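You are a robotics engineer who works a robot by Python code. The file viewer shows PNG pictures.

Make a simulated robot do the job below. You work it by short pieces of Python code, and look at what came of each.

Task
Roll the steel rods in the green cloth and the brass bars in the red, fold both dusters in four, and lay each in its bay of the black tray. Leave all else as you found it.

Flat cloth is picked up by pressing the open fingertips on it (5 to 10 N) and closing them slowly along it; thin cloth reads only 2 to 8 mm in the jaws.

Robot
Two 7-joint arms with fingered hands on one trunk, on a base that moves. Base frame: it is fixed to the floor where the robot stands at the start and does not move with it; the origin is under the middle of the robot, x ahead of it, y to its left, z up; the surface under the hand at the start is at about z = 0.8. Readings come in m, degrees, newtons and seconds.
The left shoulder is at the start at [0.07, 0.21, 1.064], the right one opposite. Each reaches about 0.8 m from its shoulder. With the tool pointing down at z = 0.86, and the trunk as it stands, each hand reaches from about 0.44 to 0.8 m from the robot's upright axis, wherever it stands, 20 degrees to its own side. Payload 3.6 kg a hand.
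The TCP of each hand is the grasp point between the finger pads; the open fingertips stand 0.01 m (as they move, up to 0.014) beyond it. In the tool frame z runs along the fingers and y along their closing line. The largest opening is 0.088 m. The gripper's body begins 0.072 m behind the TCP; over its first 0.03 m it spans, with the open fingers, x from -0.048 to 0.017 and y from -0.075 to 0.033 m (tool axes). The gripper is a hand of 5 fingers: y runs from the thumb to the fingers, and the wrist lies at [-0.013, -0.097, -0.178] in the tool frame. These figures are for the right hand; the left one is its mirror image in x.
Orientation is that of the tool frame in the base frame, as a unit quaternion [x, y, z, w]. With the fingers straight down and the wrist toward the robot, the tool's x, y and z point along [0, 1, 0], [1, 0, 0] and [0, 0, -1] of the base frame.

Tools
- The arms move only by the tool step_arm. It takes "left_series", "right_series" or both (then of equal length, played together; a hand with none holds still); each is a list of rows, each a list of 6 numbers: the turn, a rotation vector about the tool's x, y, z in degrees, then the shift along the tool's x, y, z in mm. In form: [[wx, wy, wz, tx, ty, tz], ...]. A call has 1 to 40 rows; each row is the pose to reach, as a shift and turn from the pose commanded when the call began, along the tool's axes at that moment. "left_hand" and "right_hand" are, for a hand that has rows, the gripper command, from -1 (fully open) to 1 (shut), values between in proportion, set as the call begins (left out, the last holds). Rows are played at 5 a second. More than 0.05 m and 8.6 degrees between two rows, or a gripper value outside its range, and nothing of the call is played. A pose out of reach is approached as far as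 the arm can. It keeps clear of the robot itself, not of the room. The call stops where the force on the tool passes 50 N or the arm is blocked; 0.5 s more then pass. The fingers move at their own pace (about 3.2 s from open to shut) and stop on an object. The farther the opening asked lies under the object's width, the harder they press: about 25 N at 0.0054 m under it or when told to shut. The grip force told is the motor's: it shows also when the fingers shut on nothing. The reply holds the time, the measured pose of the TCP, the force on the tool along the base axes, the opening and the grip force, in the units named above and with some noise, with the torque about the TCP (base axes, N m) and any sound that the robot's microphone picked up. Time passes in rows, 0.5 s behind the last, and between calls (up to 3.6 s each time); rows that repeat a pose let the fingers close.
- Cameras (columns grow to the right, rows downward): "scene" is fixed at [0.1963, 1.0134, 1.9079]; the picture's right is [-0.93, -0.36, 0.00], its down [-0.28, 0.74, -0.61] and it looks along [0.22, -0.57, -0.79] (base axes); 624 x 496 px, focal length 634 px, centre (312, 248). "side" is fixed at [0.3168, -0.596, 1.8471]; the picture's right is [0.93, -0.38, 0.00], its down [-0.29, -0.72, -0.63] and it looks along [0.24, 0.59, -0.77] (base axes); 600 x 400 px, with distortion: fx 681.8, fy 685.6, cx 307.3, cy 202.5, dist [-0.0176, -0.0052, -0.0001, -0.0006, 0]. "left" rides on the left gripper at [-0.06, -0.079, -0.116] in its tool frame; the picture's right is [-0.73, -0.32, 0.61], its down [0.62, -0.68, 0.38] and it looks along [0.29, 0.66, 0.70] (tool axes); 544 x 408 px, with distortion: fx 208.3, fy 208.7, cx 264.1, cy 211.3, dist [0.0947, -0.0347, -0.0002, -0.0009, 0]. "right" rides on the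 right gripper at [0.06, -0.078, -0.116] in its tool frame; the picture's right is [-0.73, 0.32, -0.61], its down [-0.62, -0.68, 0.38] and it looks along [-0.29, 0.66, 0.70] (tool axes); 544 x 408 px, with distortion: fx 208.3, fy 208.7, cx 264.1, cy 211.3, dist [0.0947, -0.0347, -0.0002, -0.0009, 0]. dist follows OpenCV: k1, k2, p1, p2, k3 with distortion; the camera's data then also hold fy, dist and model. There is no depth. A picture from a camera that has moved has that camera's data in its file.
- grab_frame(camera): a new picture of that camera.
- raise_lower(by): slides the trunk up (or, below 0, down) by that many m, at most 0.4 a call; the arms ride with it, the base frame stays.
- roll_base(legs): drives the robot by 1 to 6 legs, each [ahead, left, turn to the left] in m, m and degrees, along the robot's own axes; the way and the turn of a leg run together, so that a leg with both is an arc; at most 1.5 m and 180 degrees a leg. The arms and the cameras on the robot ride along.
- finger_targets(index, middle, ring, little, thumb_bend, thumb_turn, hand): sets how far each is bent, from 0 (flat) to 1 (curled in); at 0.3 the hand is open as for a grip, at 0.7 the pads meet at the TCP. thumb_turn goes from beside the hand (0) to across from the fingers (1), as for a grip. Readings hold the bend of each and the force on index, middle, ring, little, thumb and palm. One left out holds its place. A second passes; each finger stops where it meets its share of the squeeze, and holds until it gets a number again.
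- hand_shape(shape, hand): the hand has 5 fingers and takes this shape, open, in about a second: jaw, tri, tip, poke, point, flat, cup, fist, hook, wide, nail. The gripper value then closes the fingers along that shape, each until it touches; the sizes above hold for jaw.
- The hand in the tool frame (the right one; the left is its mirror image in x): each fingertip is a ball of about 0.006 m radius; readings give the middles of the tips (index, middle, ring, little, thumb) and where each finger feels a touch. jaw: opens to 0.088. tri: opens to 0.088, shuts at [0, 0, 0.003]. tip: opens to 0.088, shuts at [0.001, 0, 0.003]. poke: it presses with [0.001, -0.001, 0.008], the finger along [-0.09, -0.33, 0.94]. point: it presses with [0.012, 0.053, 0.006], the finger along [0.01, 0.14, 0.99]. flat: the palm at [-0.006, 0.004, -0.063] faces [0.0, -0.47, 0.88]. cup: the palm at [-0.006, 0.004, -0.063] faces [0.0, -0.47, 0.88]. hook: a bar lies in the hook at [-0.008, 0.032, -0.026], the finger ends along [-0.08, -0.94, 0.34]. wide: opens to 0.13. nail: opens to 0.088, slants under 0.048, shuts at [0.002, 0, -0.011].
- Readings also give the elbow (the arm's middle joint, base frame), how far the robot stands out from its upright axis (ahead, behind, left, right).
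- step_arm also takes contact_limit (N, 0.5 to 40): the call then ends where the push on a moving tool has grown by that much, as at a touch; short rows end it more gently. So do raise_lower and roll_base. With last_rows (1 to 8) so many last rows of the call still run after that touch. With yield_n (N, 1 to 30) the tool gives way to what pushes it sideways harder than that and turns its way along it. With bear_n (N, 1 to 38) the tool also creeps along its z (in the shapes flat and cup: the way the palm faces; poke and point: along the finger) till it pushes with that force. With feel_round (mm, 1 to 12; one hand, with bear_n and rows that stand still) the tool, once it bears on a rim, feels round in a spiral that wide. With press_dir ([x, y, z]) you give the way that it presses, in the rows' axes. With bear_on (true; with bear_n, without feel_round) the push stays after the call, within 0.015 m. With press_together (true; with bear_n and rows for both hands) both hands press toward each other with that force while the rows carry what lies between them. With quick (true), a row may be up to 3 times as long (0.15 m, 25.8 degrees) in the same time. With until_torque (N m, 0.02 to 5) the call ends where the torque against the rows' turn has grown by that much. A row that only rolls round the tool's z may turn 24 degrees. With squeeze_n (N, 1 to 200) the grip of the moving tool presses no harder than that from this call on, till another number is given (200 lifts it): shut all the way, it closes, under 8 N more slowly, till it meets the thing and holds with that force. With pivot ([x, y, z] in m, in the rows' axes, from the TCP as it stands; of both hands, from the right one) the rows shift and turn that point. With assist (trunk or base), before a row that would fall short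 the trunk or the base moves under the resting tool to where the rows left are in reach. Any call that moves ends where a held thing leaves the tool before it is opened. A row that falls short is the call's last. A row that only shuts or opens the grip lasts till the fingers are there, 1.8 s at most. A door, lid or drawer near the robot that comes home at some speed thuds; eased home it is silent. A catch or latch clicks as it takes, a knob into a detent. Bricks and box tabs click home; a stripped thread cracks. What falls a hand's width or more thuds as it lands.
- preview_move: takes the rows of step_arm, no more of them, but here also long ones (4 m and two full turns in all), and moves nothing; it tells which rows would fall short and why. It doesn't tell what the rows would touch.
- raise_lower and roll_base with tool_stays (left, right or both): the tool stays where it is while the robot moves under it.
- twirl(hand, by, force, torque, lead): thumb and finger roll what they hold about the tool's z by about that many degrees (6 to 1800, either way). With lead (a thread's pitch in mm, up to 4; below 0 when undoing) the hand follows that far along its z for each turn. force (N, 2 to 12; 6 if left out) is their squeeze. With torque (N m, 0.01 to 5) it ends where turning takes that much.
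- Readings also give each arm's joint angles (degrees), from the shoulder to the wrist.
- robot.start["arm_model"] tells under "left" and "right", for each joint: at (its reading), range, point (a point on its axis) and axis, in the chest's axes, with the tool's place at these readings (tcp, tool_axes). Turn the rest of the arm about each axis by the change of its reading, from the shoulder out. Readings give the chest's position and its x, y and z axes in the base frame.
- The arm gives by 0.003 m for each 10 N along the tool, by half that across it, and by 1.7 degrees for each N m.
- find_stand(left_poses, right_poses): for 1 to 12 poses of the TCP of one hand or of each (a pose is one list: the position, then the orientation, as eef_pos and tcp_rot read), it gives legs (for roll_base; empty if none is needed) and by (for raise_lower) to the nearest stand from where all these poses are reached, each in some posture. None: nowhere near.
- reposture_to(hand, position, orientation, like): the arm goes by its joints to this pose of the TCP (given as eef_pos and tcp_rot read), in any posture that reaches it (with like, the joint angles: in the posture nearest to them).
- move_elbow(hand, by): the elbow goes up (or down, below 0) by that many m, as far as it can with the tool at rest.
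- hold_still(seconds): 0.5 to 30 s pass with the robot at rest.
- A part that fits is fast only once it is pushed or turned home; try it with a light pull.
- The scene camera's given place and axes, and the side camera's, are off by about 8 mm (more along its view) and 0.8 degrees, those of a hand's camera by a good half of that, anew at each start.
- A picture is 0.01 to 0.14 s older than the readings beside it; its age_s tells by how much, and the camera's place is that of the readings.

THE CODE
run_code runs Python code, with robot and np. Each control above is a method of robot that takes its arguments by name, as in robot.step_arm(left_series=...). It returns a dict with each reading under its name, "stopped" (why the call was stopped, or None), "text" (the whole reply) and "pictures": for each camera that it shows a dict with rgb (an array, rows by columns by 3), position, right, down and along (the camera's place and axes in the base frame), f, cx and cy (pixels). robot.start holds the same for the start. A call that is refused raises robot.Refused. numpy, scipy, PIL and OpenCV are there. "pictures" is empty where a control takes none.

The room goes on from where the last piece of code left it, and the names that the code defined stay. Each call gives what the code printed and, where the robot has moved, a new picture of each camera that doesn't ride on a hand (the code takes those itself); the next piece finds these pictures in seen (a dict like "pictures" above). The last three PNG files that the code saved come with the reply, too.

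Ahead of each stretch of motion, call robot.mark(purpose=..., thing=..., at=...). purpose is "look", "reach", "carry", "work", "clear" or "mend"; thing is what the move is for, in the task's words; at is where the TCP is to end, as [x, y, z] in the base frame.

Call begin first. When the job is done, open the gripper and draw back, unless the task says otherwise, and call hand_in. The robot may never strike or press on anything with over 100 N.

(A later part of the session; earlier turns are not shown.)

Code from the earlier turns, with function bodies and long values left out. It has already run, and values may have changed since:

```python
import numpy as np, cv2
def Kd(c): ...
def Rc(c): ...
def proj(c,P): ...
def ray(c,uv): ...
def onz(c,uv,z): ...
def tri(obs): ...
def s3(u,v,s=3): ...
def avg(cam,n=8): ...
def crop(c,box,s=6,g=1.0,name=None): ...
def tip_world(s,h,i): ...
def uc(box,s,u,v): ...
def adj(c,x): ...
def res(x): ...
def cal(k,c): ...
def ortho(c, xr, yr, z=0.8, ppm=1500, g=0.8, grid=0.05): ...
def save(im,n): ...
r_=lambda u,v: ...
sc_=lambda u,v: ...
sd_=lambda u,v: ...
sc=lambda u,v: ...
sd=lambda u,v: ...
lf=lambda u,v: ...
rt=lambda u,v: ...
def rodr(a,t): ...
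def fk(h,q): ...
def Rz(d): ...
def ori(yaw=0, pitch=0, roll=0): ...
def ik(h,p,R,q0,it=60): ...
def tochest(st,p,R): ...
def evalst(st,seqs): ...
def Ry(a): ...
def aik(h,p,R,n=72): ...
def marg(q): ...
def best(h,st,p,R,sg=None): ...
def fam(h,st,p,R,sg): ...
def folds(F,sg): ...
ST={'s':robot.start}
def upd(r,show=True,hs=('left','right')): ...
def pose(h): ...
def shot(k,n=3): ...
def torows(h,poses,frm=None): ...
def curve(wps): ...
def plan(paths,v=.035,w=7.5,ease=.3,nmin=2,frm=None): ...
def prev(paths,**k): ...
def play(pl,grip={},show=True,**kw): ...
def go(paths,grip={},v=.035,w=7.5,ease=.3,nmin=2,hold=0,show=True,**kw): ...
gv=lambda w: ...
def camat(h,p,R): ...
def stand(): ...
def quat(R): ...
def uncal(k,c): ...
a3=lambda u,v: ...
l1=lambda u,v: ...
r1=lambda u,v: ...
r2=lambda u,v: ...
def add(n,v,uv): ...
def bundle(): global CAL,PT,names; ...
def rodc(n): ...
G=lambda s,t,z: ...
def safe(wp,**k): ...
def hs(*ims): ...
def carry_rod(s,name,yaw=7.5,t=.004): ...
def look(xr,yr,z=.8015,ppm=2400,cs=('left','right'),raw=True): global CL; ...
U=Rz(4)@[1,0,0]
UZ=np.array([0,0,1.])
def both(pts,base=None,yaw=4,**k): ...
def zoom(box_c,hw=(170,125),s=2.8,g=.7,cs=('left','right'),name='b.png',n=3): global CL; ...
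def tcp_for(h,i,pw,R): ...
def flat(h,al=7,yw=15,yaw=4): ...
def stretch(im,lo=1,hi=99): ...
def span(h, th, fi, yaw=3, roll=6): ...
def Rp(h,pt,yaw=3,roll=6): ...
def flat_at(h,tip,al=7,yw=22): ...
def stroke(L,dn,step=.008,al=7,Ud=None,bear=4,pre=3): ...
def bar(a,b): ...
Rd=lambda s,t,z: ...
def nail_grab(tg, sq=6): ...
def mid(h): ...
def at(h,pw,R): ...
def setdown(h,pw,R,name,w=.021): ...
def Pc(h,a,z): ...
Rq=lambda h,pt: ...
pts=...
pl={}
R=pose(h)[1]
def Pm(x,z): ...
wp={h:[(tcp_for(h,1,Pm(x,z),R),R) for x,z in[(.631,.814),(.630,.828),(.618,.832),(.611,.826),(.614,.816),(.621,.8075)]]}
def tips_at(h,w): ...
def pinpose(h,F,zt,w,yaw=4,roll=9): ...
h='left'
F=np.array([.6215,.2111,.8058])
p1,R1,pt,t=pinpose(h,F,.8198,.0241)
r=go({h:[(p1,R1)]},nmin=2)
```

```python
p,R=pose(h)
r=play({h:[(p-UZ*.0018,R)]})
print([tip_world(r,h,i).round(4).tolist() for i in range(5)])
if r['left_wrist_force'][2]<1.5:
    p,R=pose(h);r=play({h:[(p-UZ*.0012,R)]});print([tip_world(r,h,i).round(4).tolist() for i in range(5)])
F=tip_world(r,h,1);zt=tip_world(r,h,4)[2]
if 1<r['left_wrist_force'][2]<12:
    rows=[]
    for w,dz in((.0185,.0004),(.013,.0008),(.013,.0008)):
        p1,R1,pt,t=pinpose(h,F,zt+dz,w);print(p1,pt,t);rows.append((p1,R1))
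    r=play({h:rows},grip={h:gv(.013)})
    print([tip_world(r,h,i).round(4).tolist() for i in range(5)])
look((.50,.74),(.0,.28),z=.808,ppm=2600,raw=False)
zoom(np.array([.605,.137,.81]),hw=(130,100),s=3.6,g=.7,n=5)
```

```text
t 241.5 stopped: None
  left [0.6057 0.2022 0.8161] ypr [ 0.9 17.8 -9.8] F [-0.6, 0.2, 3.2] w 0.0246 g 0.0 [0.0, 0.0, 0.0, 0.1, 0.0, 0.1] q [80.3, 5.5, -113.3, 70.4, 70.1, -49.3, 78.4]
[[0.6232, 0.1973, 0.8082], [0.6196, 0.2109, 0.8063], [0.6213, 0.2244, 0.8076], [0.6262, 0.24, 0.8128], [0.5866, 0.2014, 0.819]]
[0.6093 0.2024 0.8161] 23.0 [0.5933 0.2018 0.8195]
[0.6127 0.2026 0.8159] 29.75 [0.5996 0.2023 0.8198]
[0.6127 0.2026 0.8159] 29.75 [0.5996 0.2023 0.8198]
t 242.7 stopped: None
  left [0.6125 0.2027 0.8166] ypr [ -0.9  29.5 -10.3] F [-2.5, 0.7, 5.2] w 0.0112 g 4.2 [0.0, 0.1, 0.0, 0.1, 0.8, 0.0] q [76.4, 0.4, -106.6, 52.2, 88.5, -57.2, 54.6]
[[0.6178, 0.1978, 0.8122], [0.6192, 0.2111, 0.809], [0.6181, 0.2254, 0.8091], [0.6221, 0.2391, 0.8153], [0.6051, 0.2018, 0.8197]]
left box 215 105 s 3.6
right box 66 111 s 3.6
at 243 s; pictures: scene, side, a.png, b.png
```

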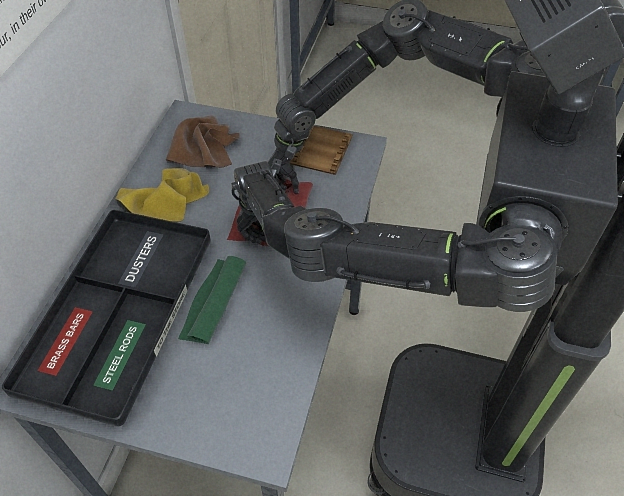

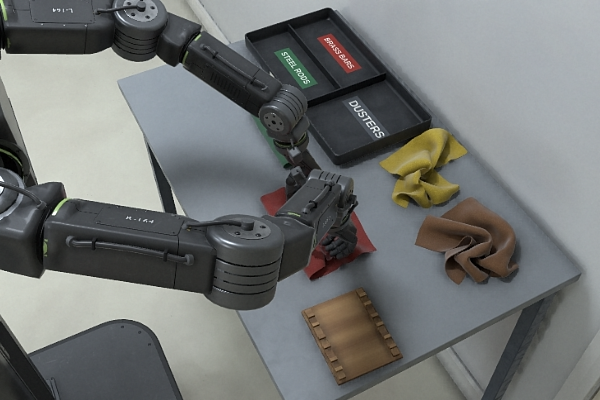

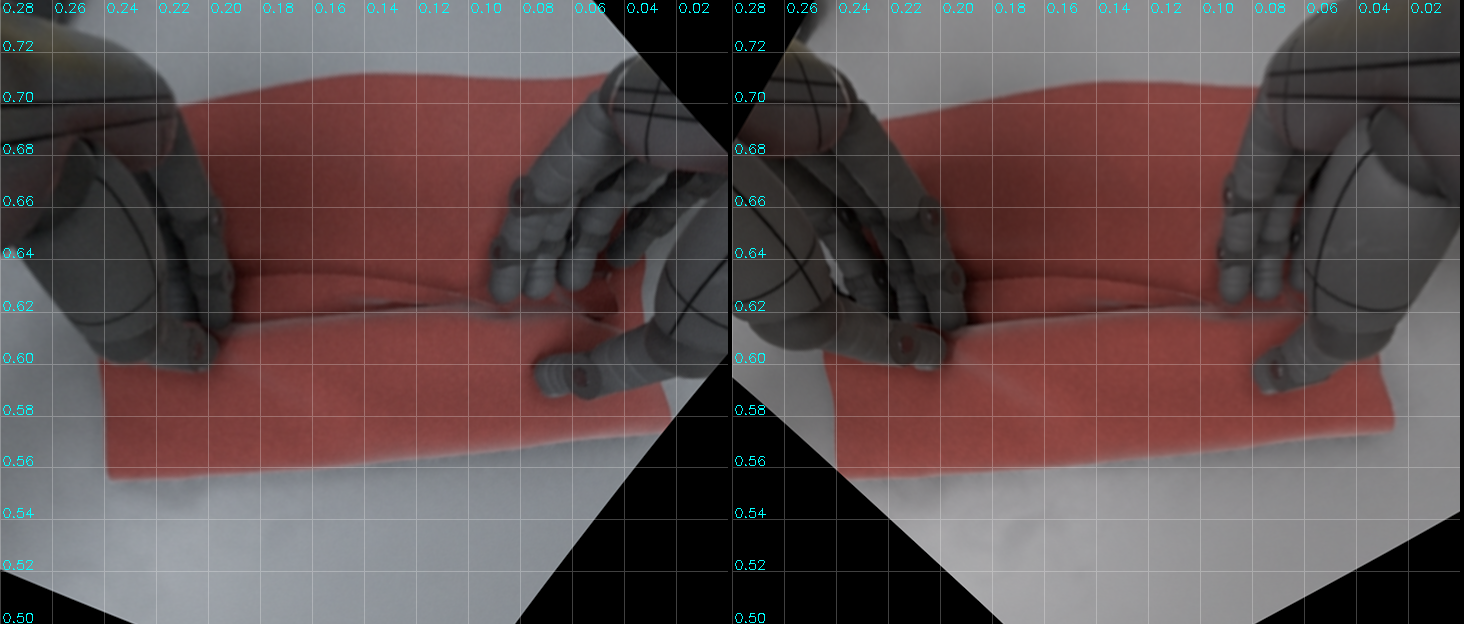

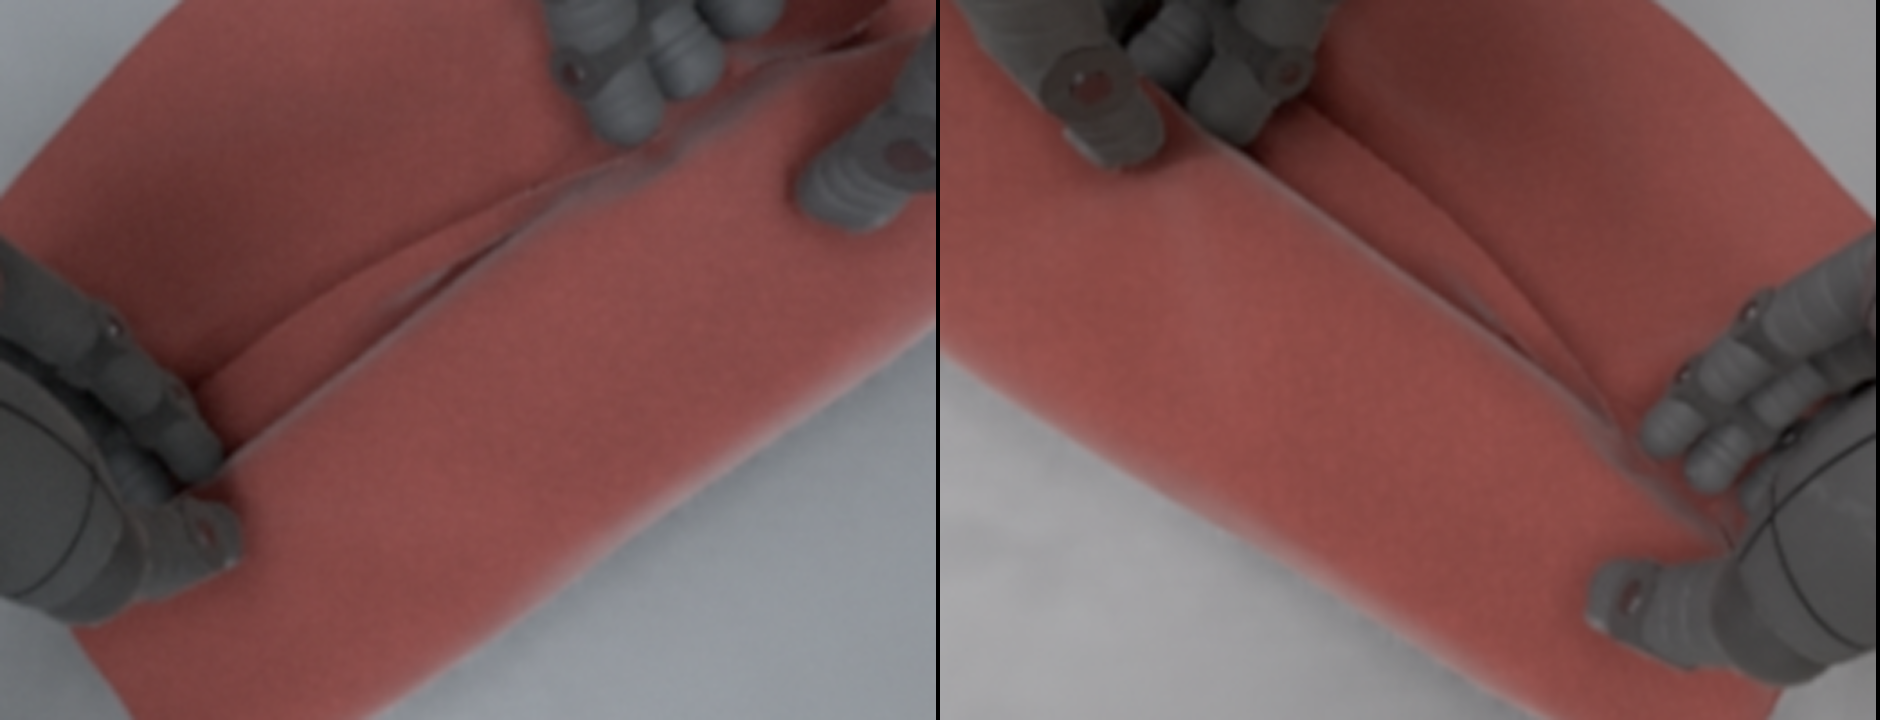

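```python
h='left';p,R=pose(h)
robot.mark(purpose='work',thing='roll the brass bars in the red cloth',at=[.598,.203,.816])
r=play({h:[(p+UZ*.003+U*.002,R),(p+UZ*.008+U*.003,R)]},show=False)
TJ={'left':(lambda w:(np.array([0,-(w/2+.0066),.003]),np.array([.0087,w/2+.0072,.0035]))),'right':(lambda w:(np.array([0,-(w/2+.0066),.003]),np.array([-.0087,w/2+.0072,.0035])))}
def pinpose2(h,F,zt,w,yaw=4,roll=9):
    th,mi=TJ[h](w);best=None
    for pt in np.arange(-15,45,.25):
        R=Rp(h,pt,yaw,roll);p=F-R@mi;t=p+R@th
        if best is None or abs(t[2]-zt)<best[0]: best=(abs(t[2]-zt),p,R,pt,t)
    return best[1:]
F=np.array([.630,.2112,.8058])
p1,R1,pt,t=pinpose2(h,F,.8200,.050);print(p1,pt,t)
r=go({h:[(p1+UZ*.010+U*.004,Rp(h,pt+5,4,9)),(p1+UZ*.006,R1),(p1,R1)]},grip={h:gv(.050)},nmin=10)
print([tip_world(r,h,i).round(4).tolist() for i in range(5)])
look((.50,.74),(.0,.28),z=.808,ppm=2600,raw=False)
zoom(np.array([.605,.137,.81]),hw=(130,100),s=3.6,g=.7,n=5)
```

```text
[0.5997 0.202  0.8168] 11.25 [0.5681 0.2003 0.8199]
t 246.8 stopped: None
  left [0.5993 0.2018 0.8176] ypr [ 2.1 11.  -9.2] F [-0.5, -0.2, 1.3] w 0.0496 g 0.1 [0.0, 0.1, 0.0, 0.0, 0.0, 0.0] q [82.3, 6.7, -116.5, 78.8, 57.1, -49.8, 93.5]
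[[0.6292, 0.1977, 0.8092], [0.6291, 0.2108, 0.8079], [0.6292, 0.226, 0.808], [0.6326, 0.2396, 0.8152], [0.5679, 0.2001, 0.8213]]
left box 207 96 s 3.6
right box 65 111 s 3.6
at 247 s; pictures: scene, side, a.png, b.png
```

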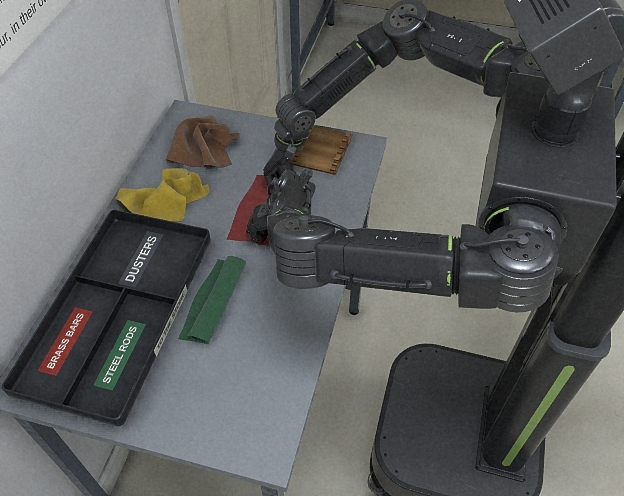

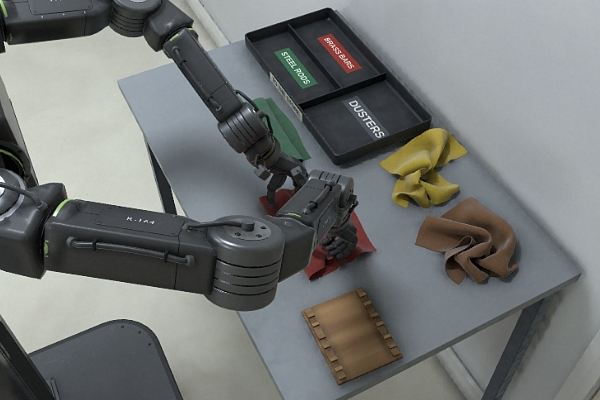

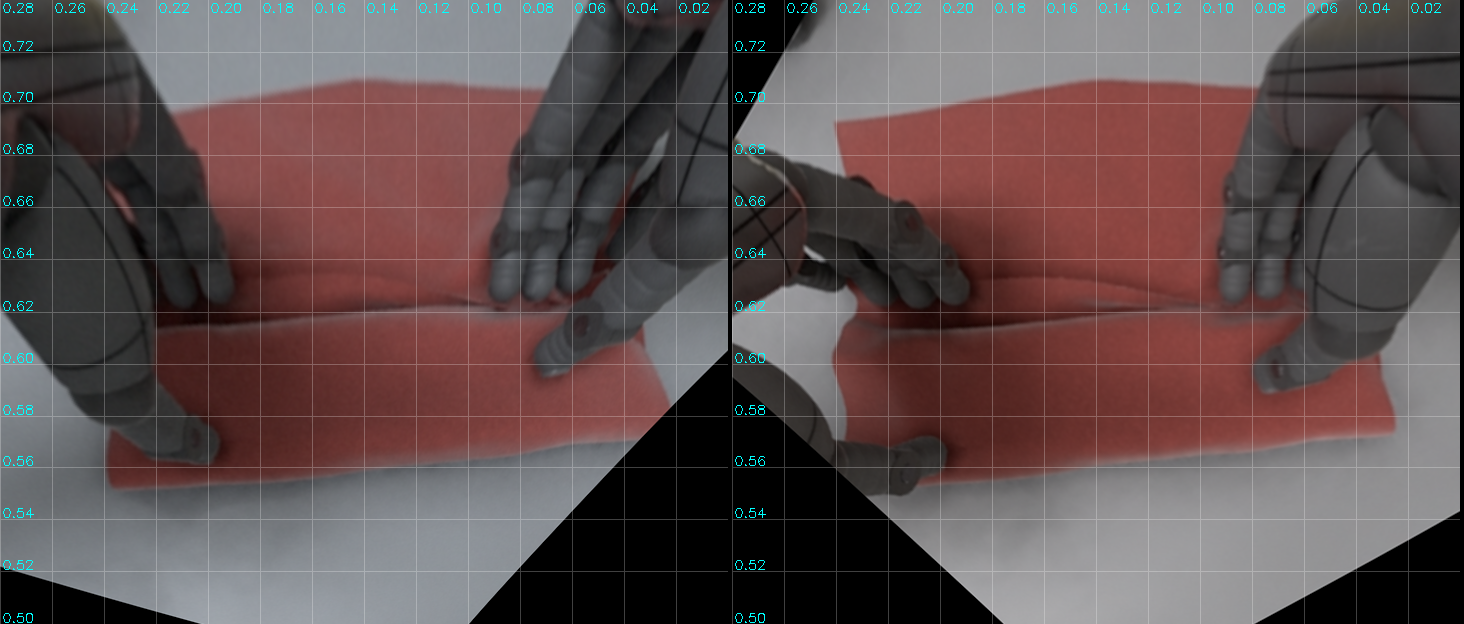

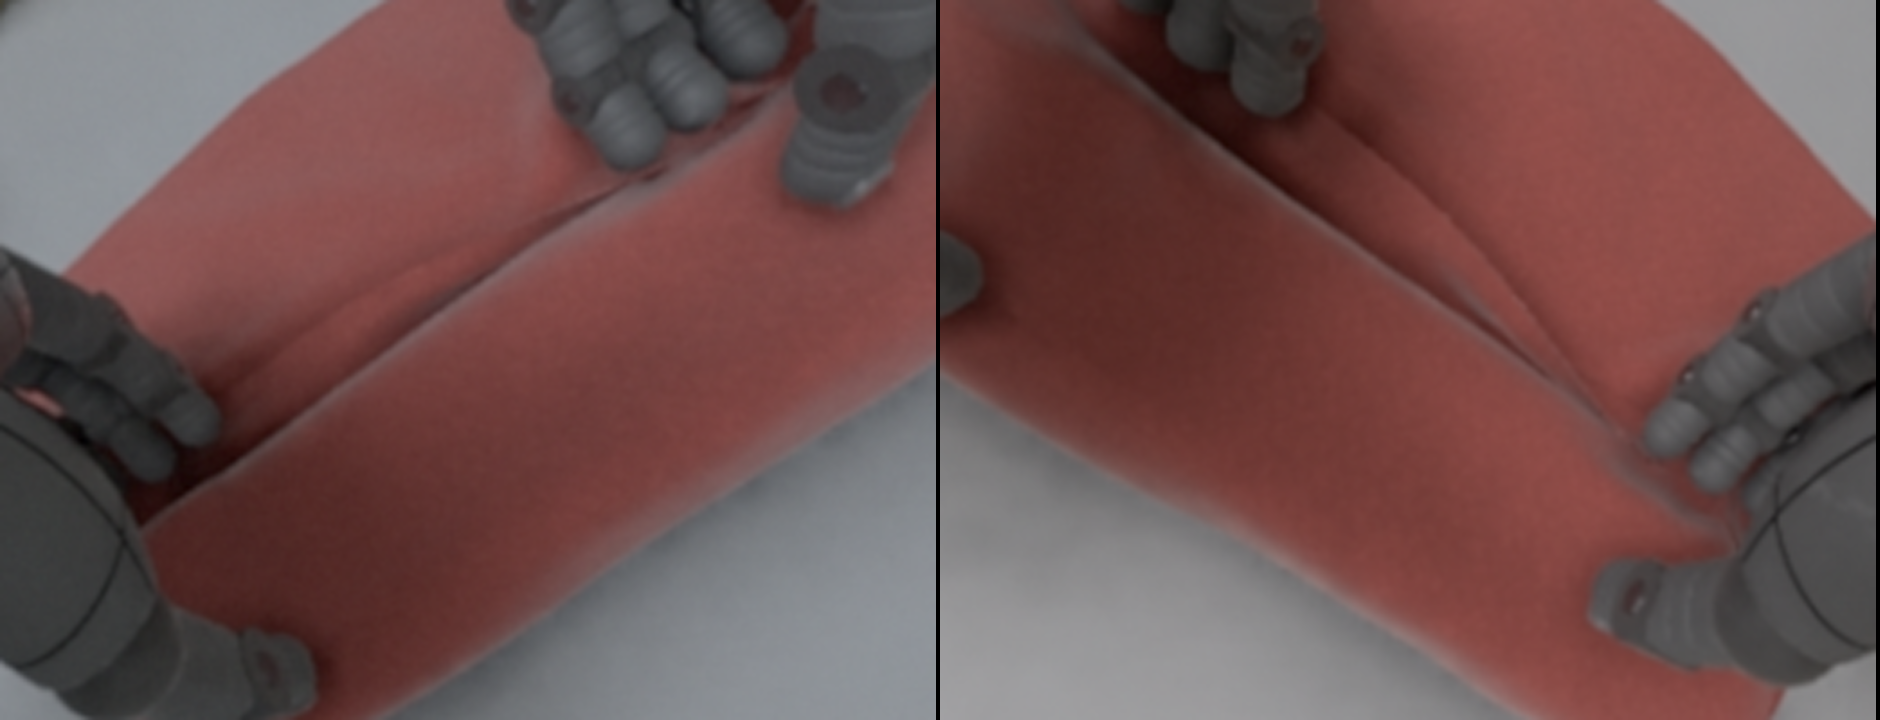

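```python
h='left';p,R=pose(h)
r=play({h:[(p-UZ*.0013,R)]});print([tip_world(r,h,i).round(4).tolist() for i in range(5)])
F=tip_world(r,h,1);zt=tip_world(r,h,4)[2]
if 1<r['left_wrist_force'][2]<12:
    rows=[]
    for w,dz in((.044,0),(.038,0),(.032,0),(.029,0),(.029,0)):
        p1,R1,pt,t=pinpose(h,F,zt+dz,w);rows.append((p1,R1))
    print(p1,pt,t)
    r=play({h:rows},grip={h:gv(.029)})
    print([tip_world(r,h,i).round(4).tolist() for i in range(5)])
look((.50,.74),(.0,.28),z=.808,ppm=2600,raw=False)
zoom(np.array([.605,.137,.81]),hw=(130,100),s=3.6,g=.7,n=5)
```

```text
t 247.3 stopped: None
  left [0.5992 0.2018 0.8171] ypr [ 2.2 10.9 -9.1] F [-0.1, 0.4, 3.6] w 0.0496 g 0.0 [0.1, 0.0, 0.1, 0.1, 0.0, 0.0] q [82.2, 6.7, -116.6, 78.7, 57.0, -49.8, 93.6]
[[0.6291, 0.1977, 0.8087], [0.629, 0.2108, 0.8074], [0.6291, 0.226, 0.8076], [0.6325, 0.2396, 0.8148], [0.5678, 0.2001, 0.8208]]
[0.61   0.2025 0.817 ] 16.5 [0.5889 0.2015 0.8207]
t 248.9 stopped: None
  left [0.6099 0.2029 0.8173] ypr [ 1.4 16.5 -9.6] F [-1.1, -0.5, 4.6] w 0.0202 g 1.4 [0.1, 0.0, 0.0, 0.0, 0.0, 0.0] q [81.1, 5.4, -114.1, 70.7, 69.1, -49.0, 80.1]
[[0.6211, 0.198, 0.8124], [0.6226, 0.2116, 0.8087], [0.6175, 0.2261, 0.8108], [0.6207, 0.2399, 0.8171], [0.5912, 0.2006, 0.8203]]
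left box 216 106 s 3.6
right box 66 111 s 3.6
at 249 s; pictures: scene, side, a.png, b.png
```

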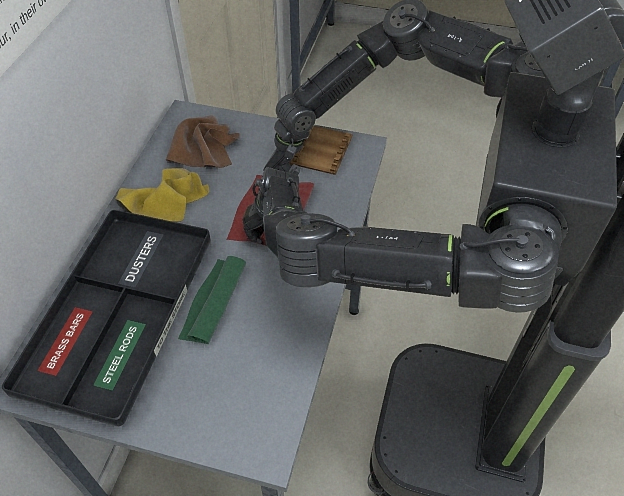

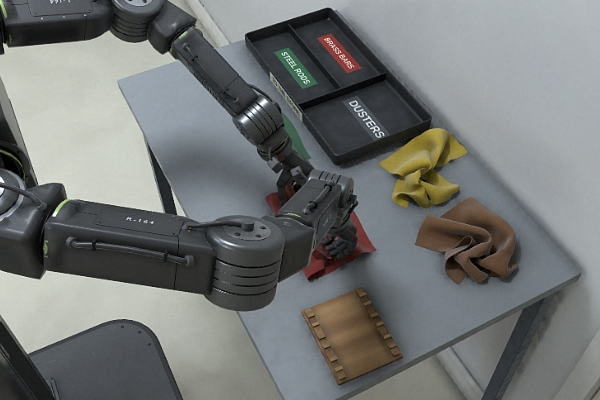

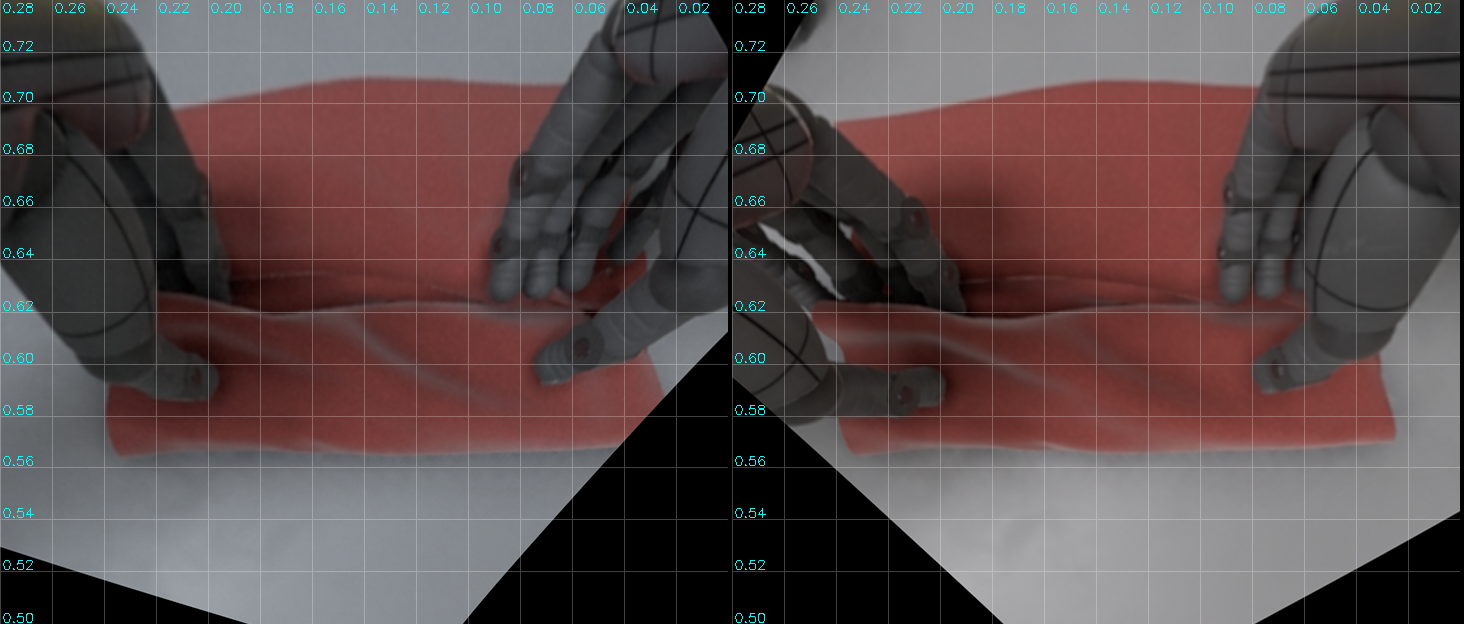

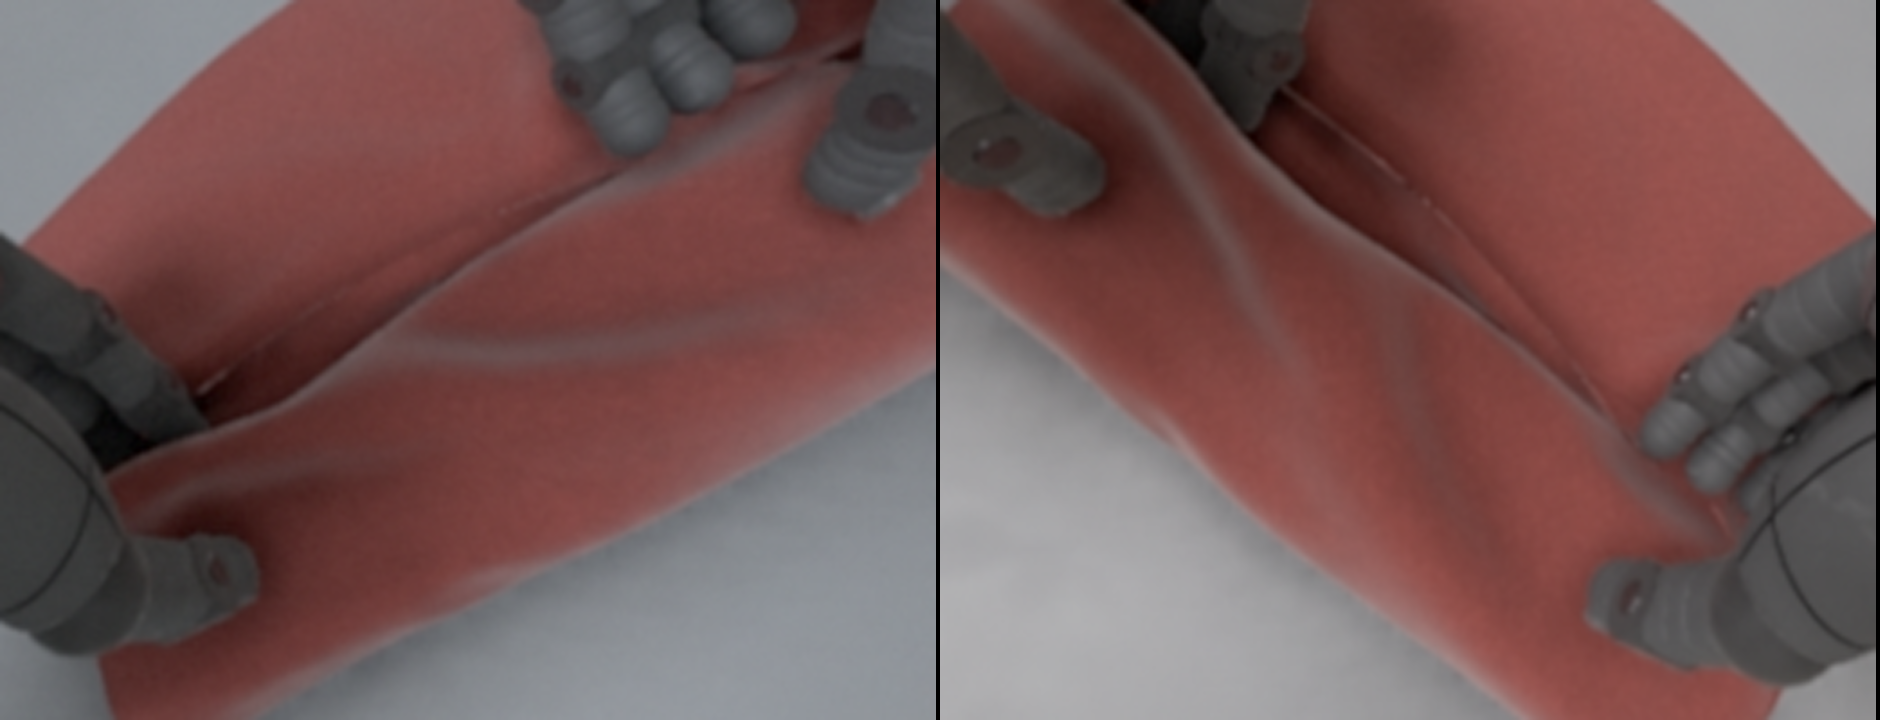

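```python
pl={}
s=ST['s']
for h,adv,w0,pt0 in(('left',.022,.0202,16.5),('right',.030,.023,26)):
    t0=tip_world(s,h,4);rows=[]
    zt=.8198 if h=='right' else t0[2]
    n=10
    for i in range(1,n+1):
        w=min(.036,w0+.0055*i)
        pt=np.interp(i,[0,4,7,10],[pt0,6,-2,-3])
        a=adv*np.interp(i,[0,3,9,10],[0,.1 if h=='left' else 0,.93,1])
        z=np.interp(i,[0,3],[t0[2],zt])
        R=Rp(h,pt,4,9);th=np.array(s[h+'_fingertips'][4])+[0,-(w-w0)/2,0]
        rows.append((np.r_[(t0+U*a)[:2],z]-R@th,R))
    pl[h]=rows
print(robot.preview_move(**{h+'_series':torows(h,ps) for h,ps in pl.items()})['text'][:300])
robot.mark(purpose='work',thing='roll the brass bars in the red cloth',at=list(pl['left'][-1][0]))
r=play(pl,grip={'left':gv(.036),'right':gv(.036)})
for h in('left','right'): print(h,[tip_world(r,h,i).round(4).tolist() for i in range(5)])
look((.52,.76),(.0,.28),z=.808,ppm=2600,raw=False)
zoom(np.array([.62,.137,.81]),hw=(130,100),s=3.6,g=.7,n=5)
```

```text
every row is in reach
left fingertips at the last pose, as now bent (base frame): [[0.652, 0.201, 0.821], [0.653, 0.215, 0.819], [0.646, 0.229, 0.819], [0.646, 0.244, 0.827], [0.621, 0.203, 0.819]]
right fingertips at the last pose, as now bent (base frame): [[0.67, 0.087, 0.822], [0.672, 0.073, 0.8
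t 251.8 stopped: None
  left [0.6387 0.2057 0.8238] ypr [ 4.4 -2.9 -9. ] F [-1.4, -0.3, 4.6] w 0.0339 g 0.0 [0.0, 0.0, 0.1, 0.0, 2.8, 0.0] q [78.7, 6.5, -115.0, 77.2, 36.3, -52.3, 104.4]
  right [0.6511 0.0808 0.8245] ypr [ 3.7 -2.7  9. ] F [-1.8, -1.0, 2.2] w 0.0358 g 0.0 [0.1, 0.0, 0.1, 0.0, 0.0, 0.0] q [77.0, 45.6, -111.0, 94.2, 31.2, -38.5, 88.5]
left [[0.6636, 0.2026, 0.8235], [0.6618, 0.2155, 0.8204], [0.6612, 0.2301, 0.8221], [0.661, 0.245, 0.831], [0.6167, 0.204, 0.821]]
right [[0.675, 0.0875, 0.8222], [0.6775, 0.0732, 0.8204], [0.6765, 0.06, 0.8218], [0.6795, 0.0463, 0.8297], [0.6263, 0.0793, 0.8212]]
left box 237 127 s 3.6
right box 36 147 s 3.6
at 252 s; pictures: scene, side, a.png, b.png
```

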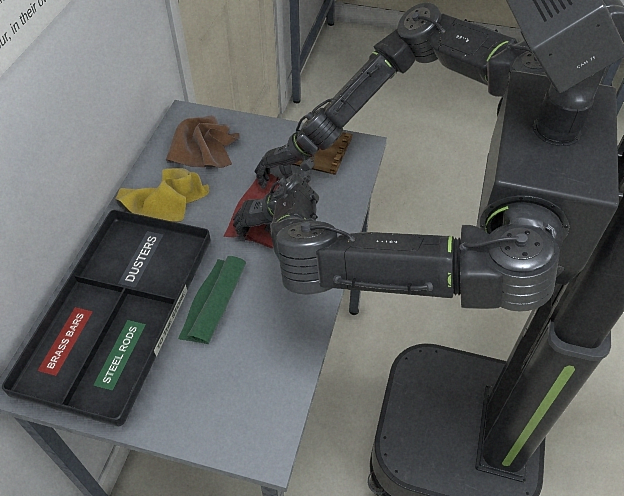

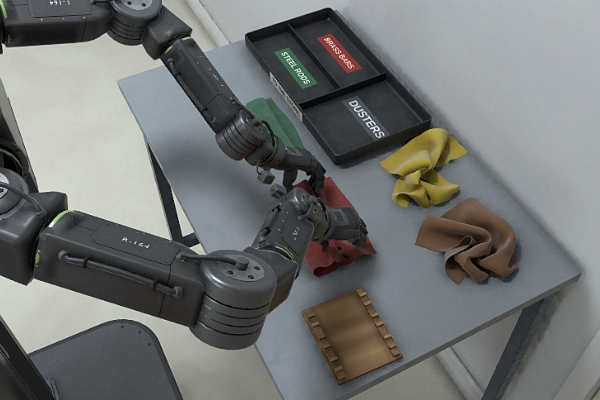

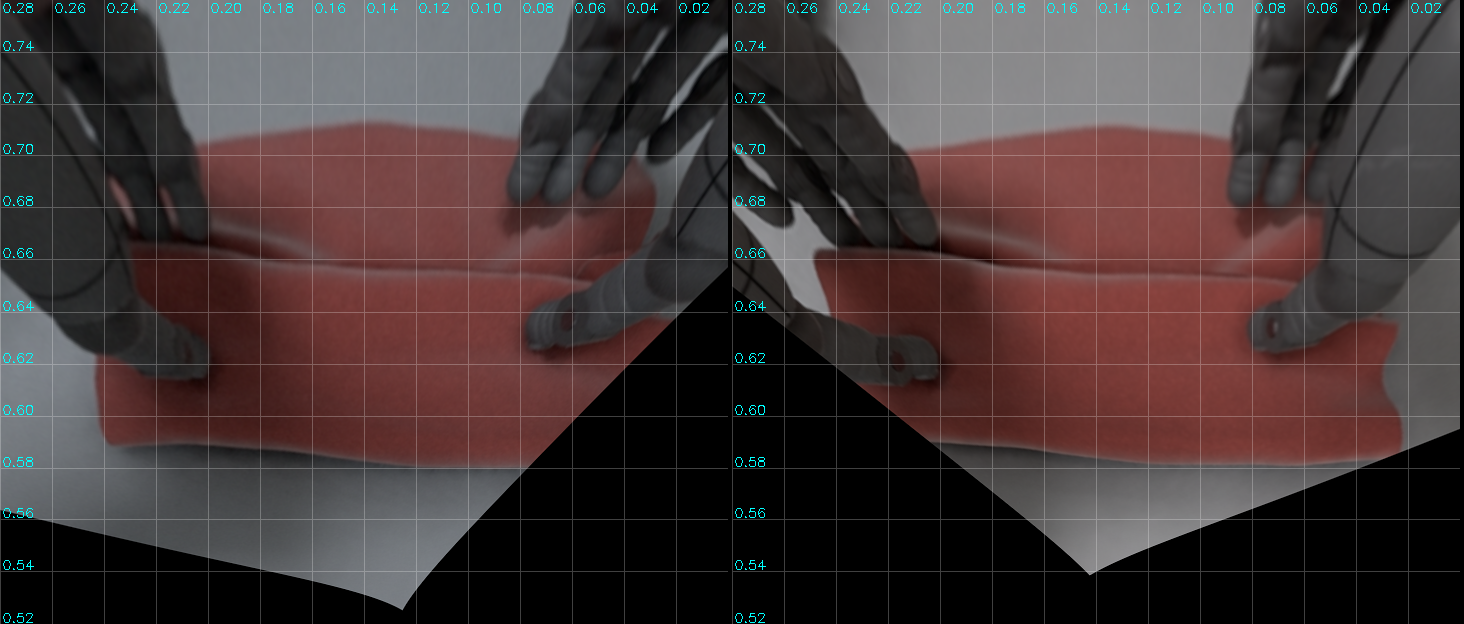

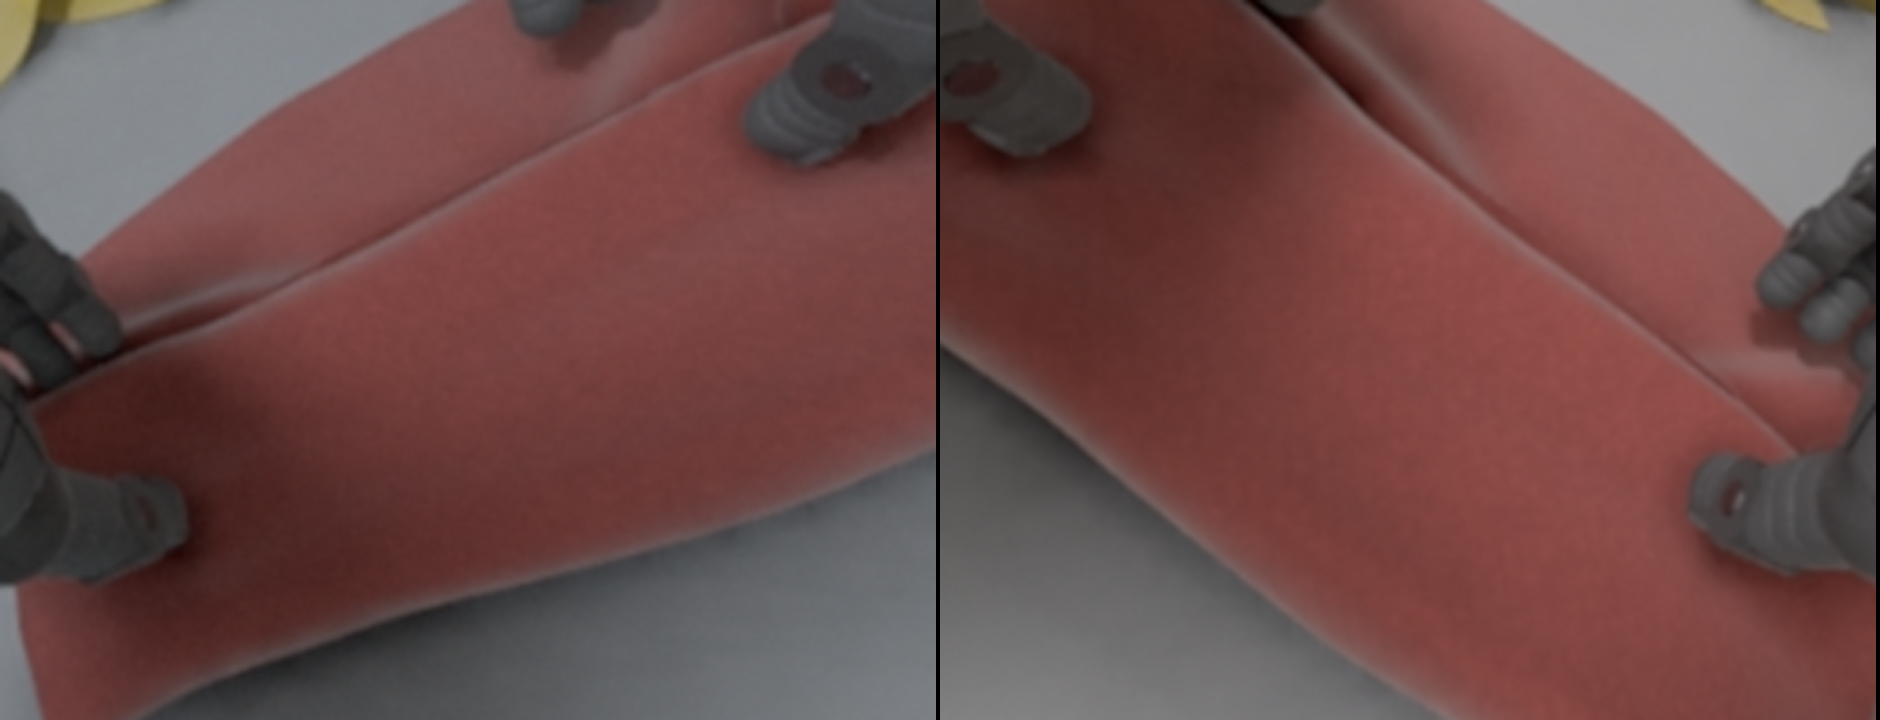

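```python
c1=shot('scene',8);c2=shot('side',8)
m=proj(c2,np.array([.63,.06,.81]))[0].astype(int);m1=proj(c1,np.array([.63,.22,.81]))[0].astype(int)
save(hs(crop(c2,(m[0]-50,m[1]-50,m[0]+50,m[1]+35),9,.7),crop(c1,(m1[0]-50,m1[1]-55,m1[0]+50,m1[1]+30),9,.7)),'a.png')
cl=shot('left',4);cr=shot('right',4)
print(cl['position'],cr['position'])
save(hs(crop(cl,(0,0,544,408),1.75,.7),crop(cr,(0,0,544,408),1.75,.7)),'b.png')
```

```text
[0.5479 0.1564 0.9492] [0.5617 0.119  0.9459]
at 252 s; pictures: a.png, b.png
```

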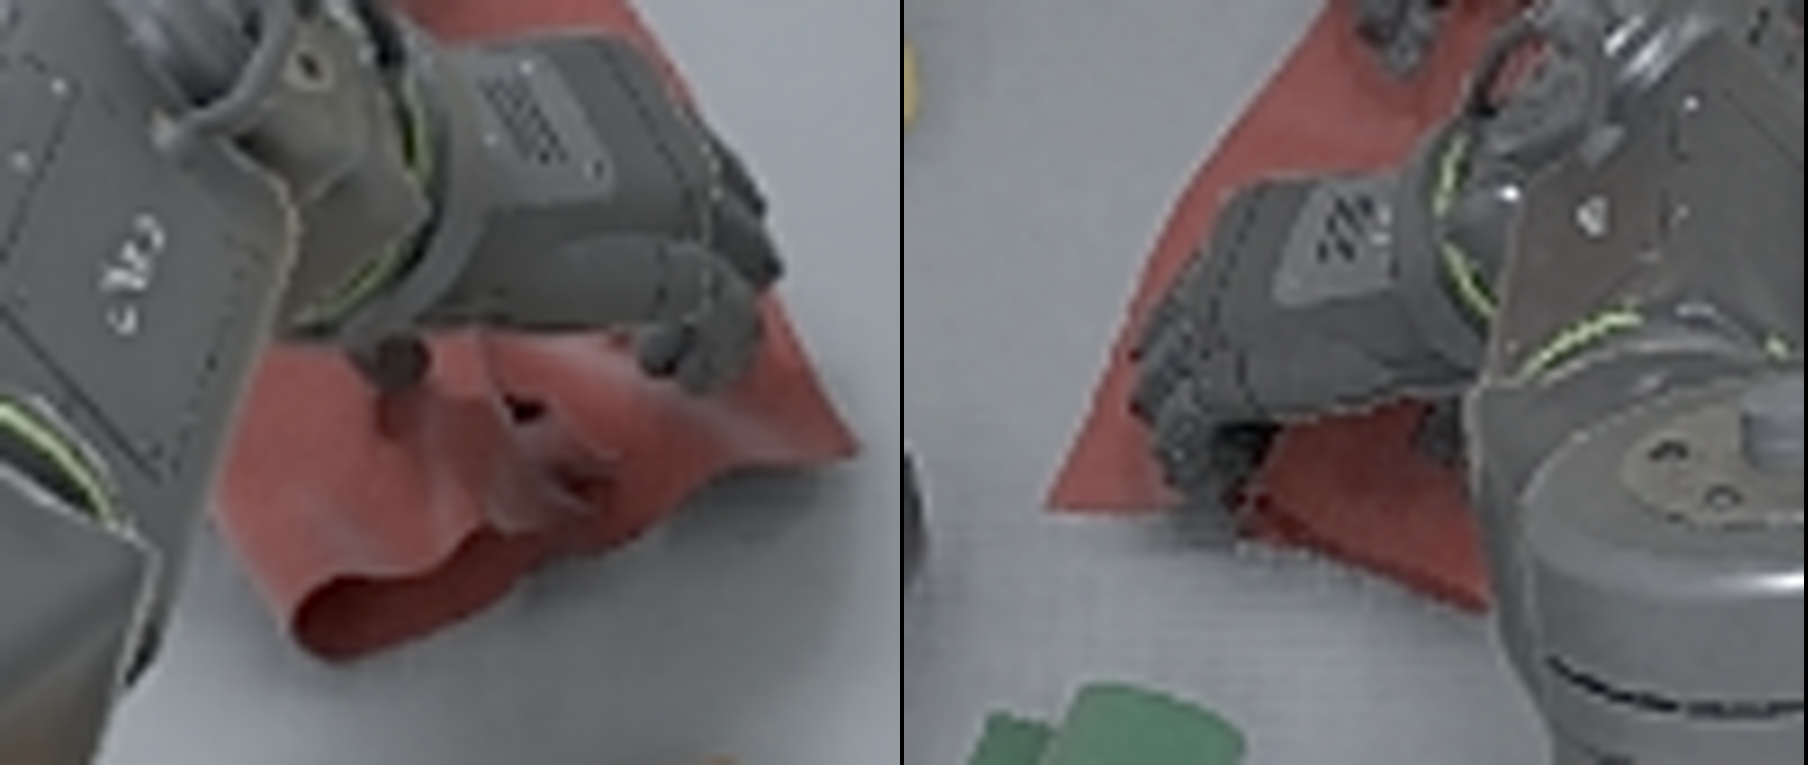

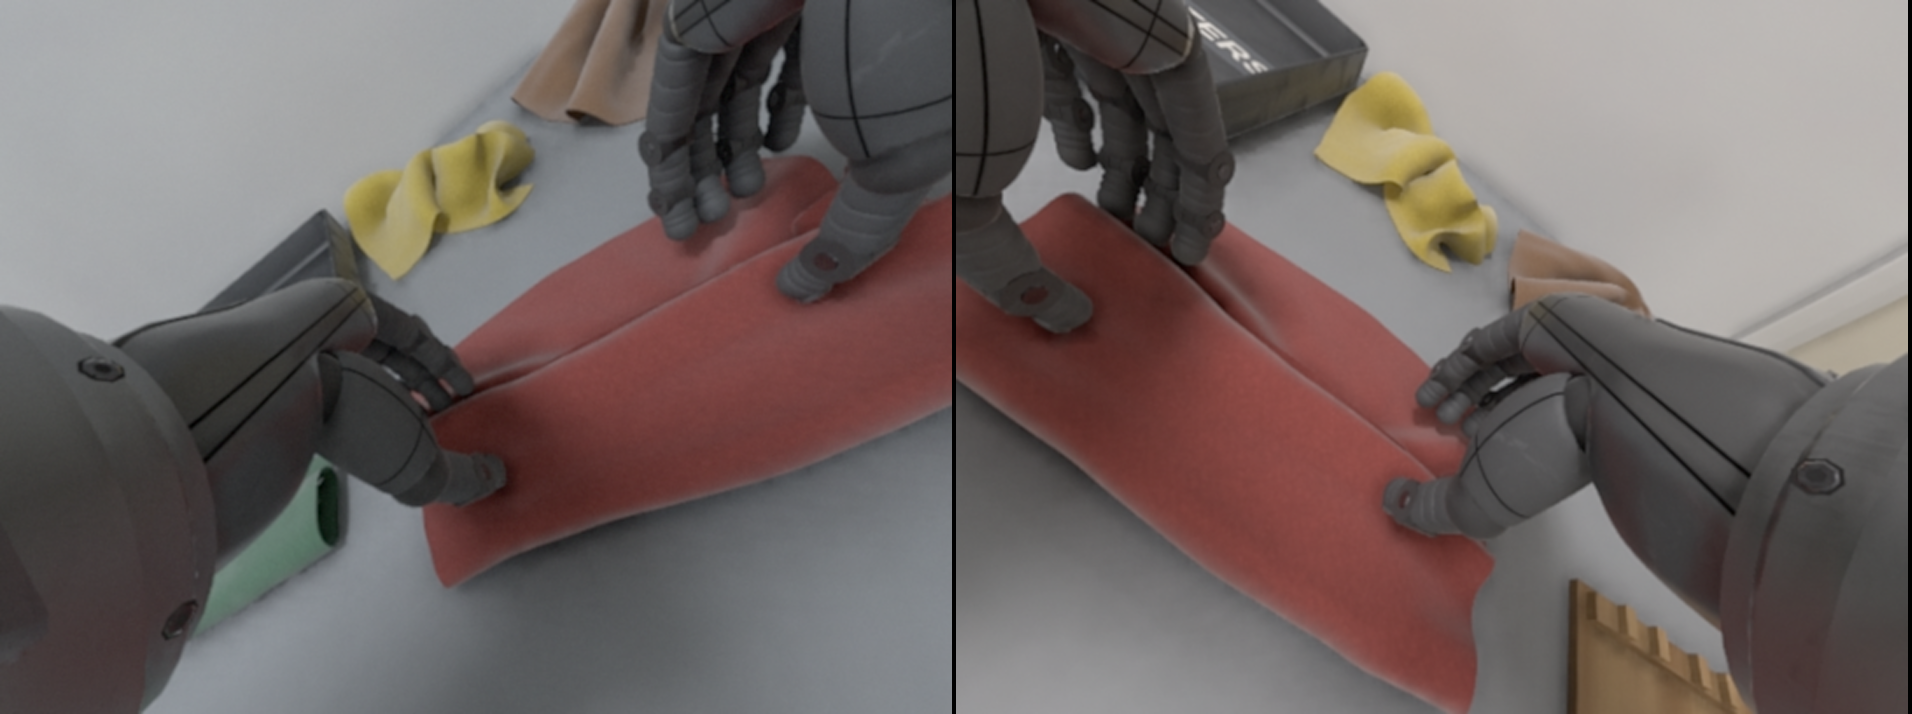

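```python
wp={};w=.068
for h,x0,y0,zc in(('left',.690,.207,.8060),('right',.702,.068,.8066)):
    th,mi=TJ[h](w);R=Rp(h,16,2,9);p,R_=pose(h)
    f=lambda a,z:(np.array([x0+a,y0,z])-R@mi,R)
    wp[h]=[(p+UZ*.008+U*.003,Rp(h,2,3,9)),f(-.002,.822),f(0,zc)]
    print(h,f(0,zc)[0],f(0,zc)[0]+R@th)
if safe(wp,nmin=8):
    robot.mark(purpose='work',thing='red cloth: smooth the tail',at=list(wp['left'][-1][0]))
    r=go(wp,grip={'left':gv(w),'right':gv(w)},nmin=8)
    for h in('left','right'): print(h,[tip_world(r,h,i).round(4).tolist() for i in range(5)])
    pl={}
    for h in('left','right'):
        p,R=pose(h);dz=float(np.clip((2.5-r[h+'_wrist_force'][2])*.0004,-.001,.0012))
        pl[h]=[(p+U*a-UZ*dz,R) for a in(.002,.006,.010,.012)]
    r=play(pl)
    look((.52,.76),(.0,.28),z=.808,ppm=2600,raw=True)
```

```text
left [0.6516 0.1994 0.8219] [0.6117 0.1993 0.8301]
right [0.6632 0.0729 0.8225] [0.6234 0.0702 0.8307]
t 253.9 stopped: None
  left [0.6529 0.1995 0.822 ] ypr [-0.4 15.8 -9.2] F [-0.3, 0.3, 2.2] w 0.0678 g 0.1 [0.0, 0.9, 0.0, 0.0, 0.0, 0.0] q [78.3, 0.4, -109.9, 55.3, 75.2, -48.5, 64.8]
  right [0.664  0.0728 0.8226] ypr [ 4.4 15.6  9.2] F [-1.1, -0.2, 1.5] w 0.068 g 0.0 [0.0, 0.0, 0.1, 0.0, 0.0, 0.1] q [84.8, 37.5, -117.3, 77.5, 79.1, -38.4, 53.6]
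left [[0.6912, 0.1939, 0.8082], [0.6889, 0.2075, 0.8069], [0.6911, 0.222, 0.8071], [0.6937, 0.2356, 0.8182], [0.6135, 0.1987, 0.8314]]
right [[0.7019, 0.0812, 0.8082], [0.7019, 0.0674, 0.8064], [0.7035, 0.0527, 0.8084], [0.7085, 0.0393, 0.8189], [0.6244, 0.0702, 0.8315]]
t 255.2 stopped: None
  left [0.6642 0.2003 0.8219] ypr [-0.3 15.6 -9.2] F [-1.7, -0.3, 3.1] w 0.0675 g 0.1 [0.0, 1.2, 0.0, 0.0, 0.0, 0.0] q [77.2, -1.5, -108.7, 49.7, 77.1, -48.4, 60.2]
  right [0.6758 0.0742 0.8221] ypr [ 4.4 15.4  9.2] F [-1.7, -0.8, 1.5] w 0.0675 g 0.1 [0.0, 0.0, 0.0, 0.1, 0.0, 0.0] q [84.7, 35.2, -118.0, 73.2, 82.9, -37.6, 50.2]
at 255 s; pictures: scene, side, a.png, b.png
```

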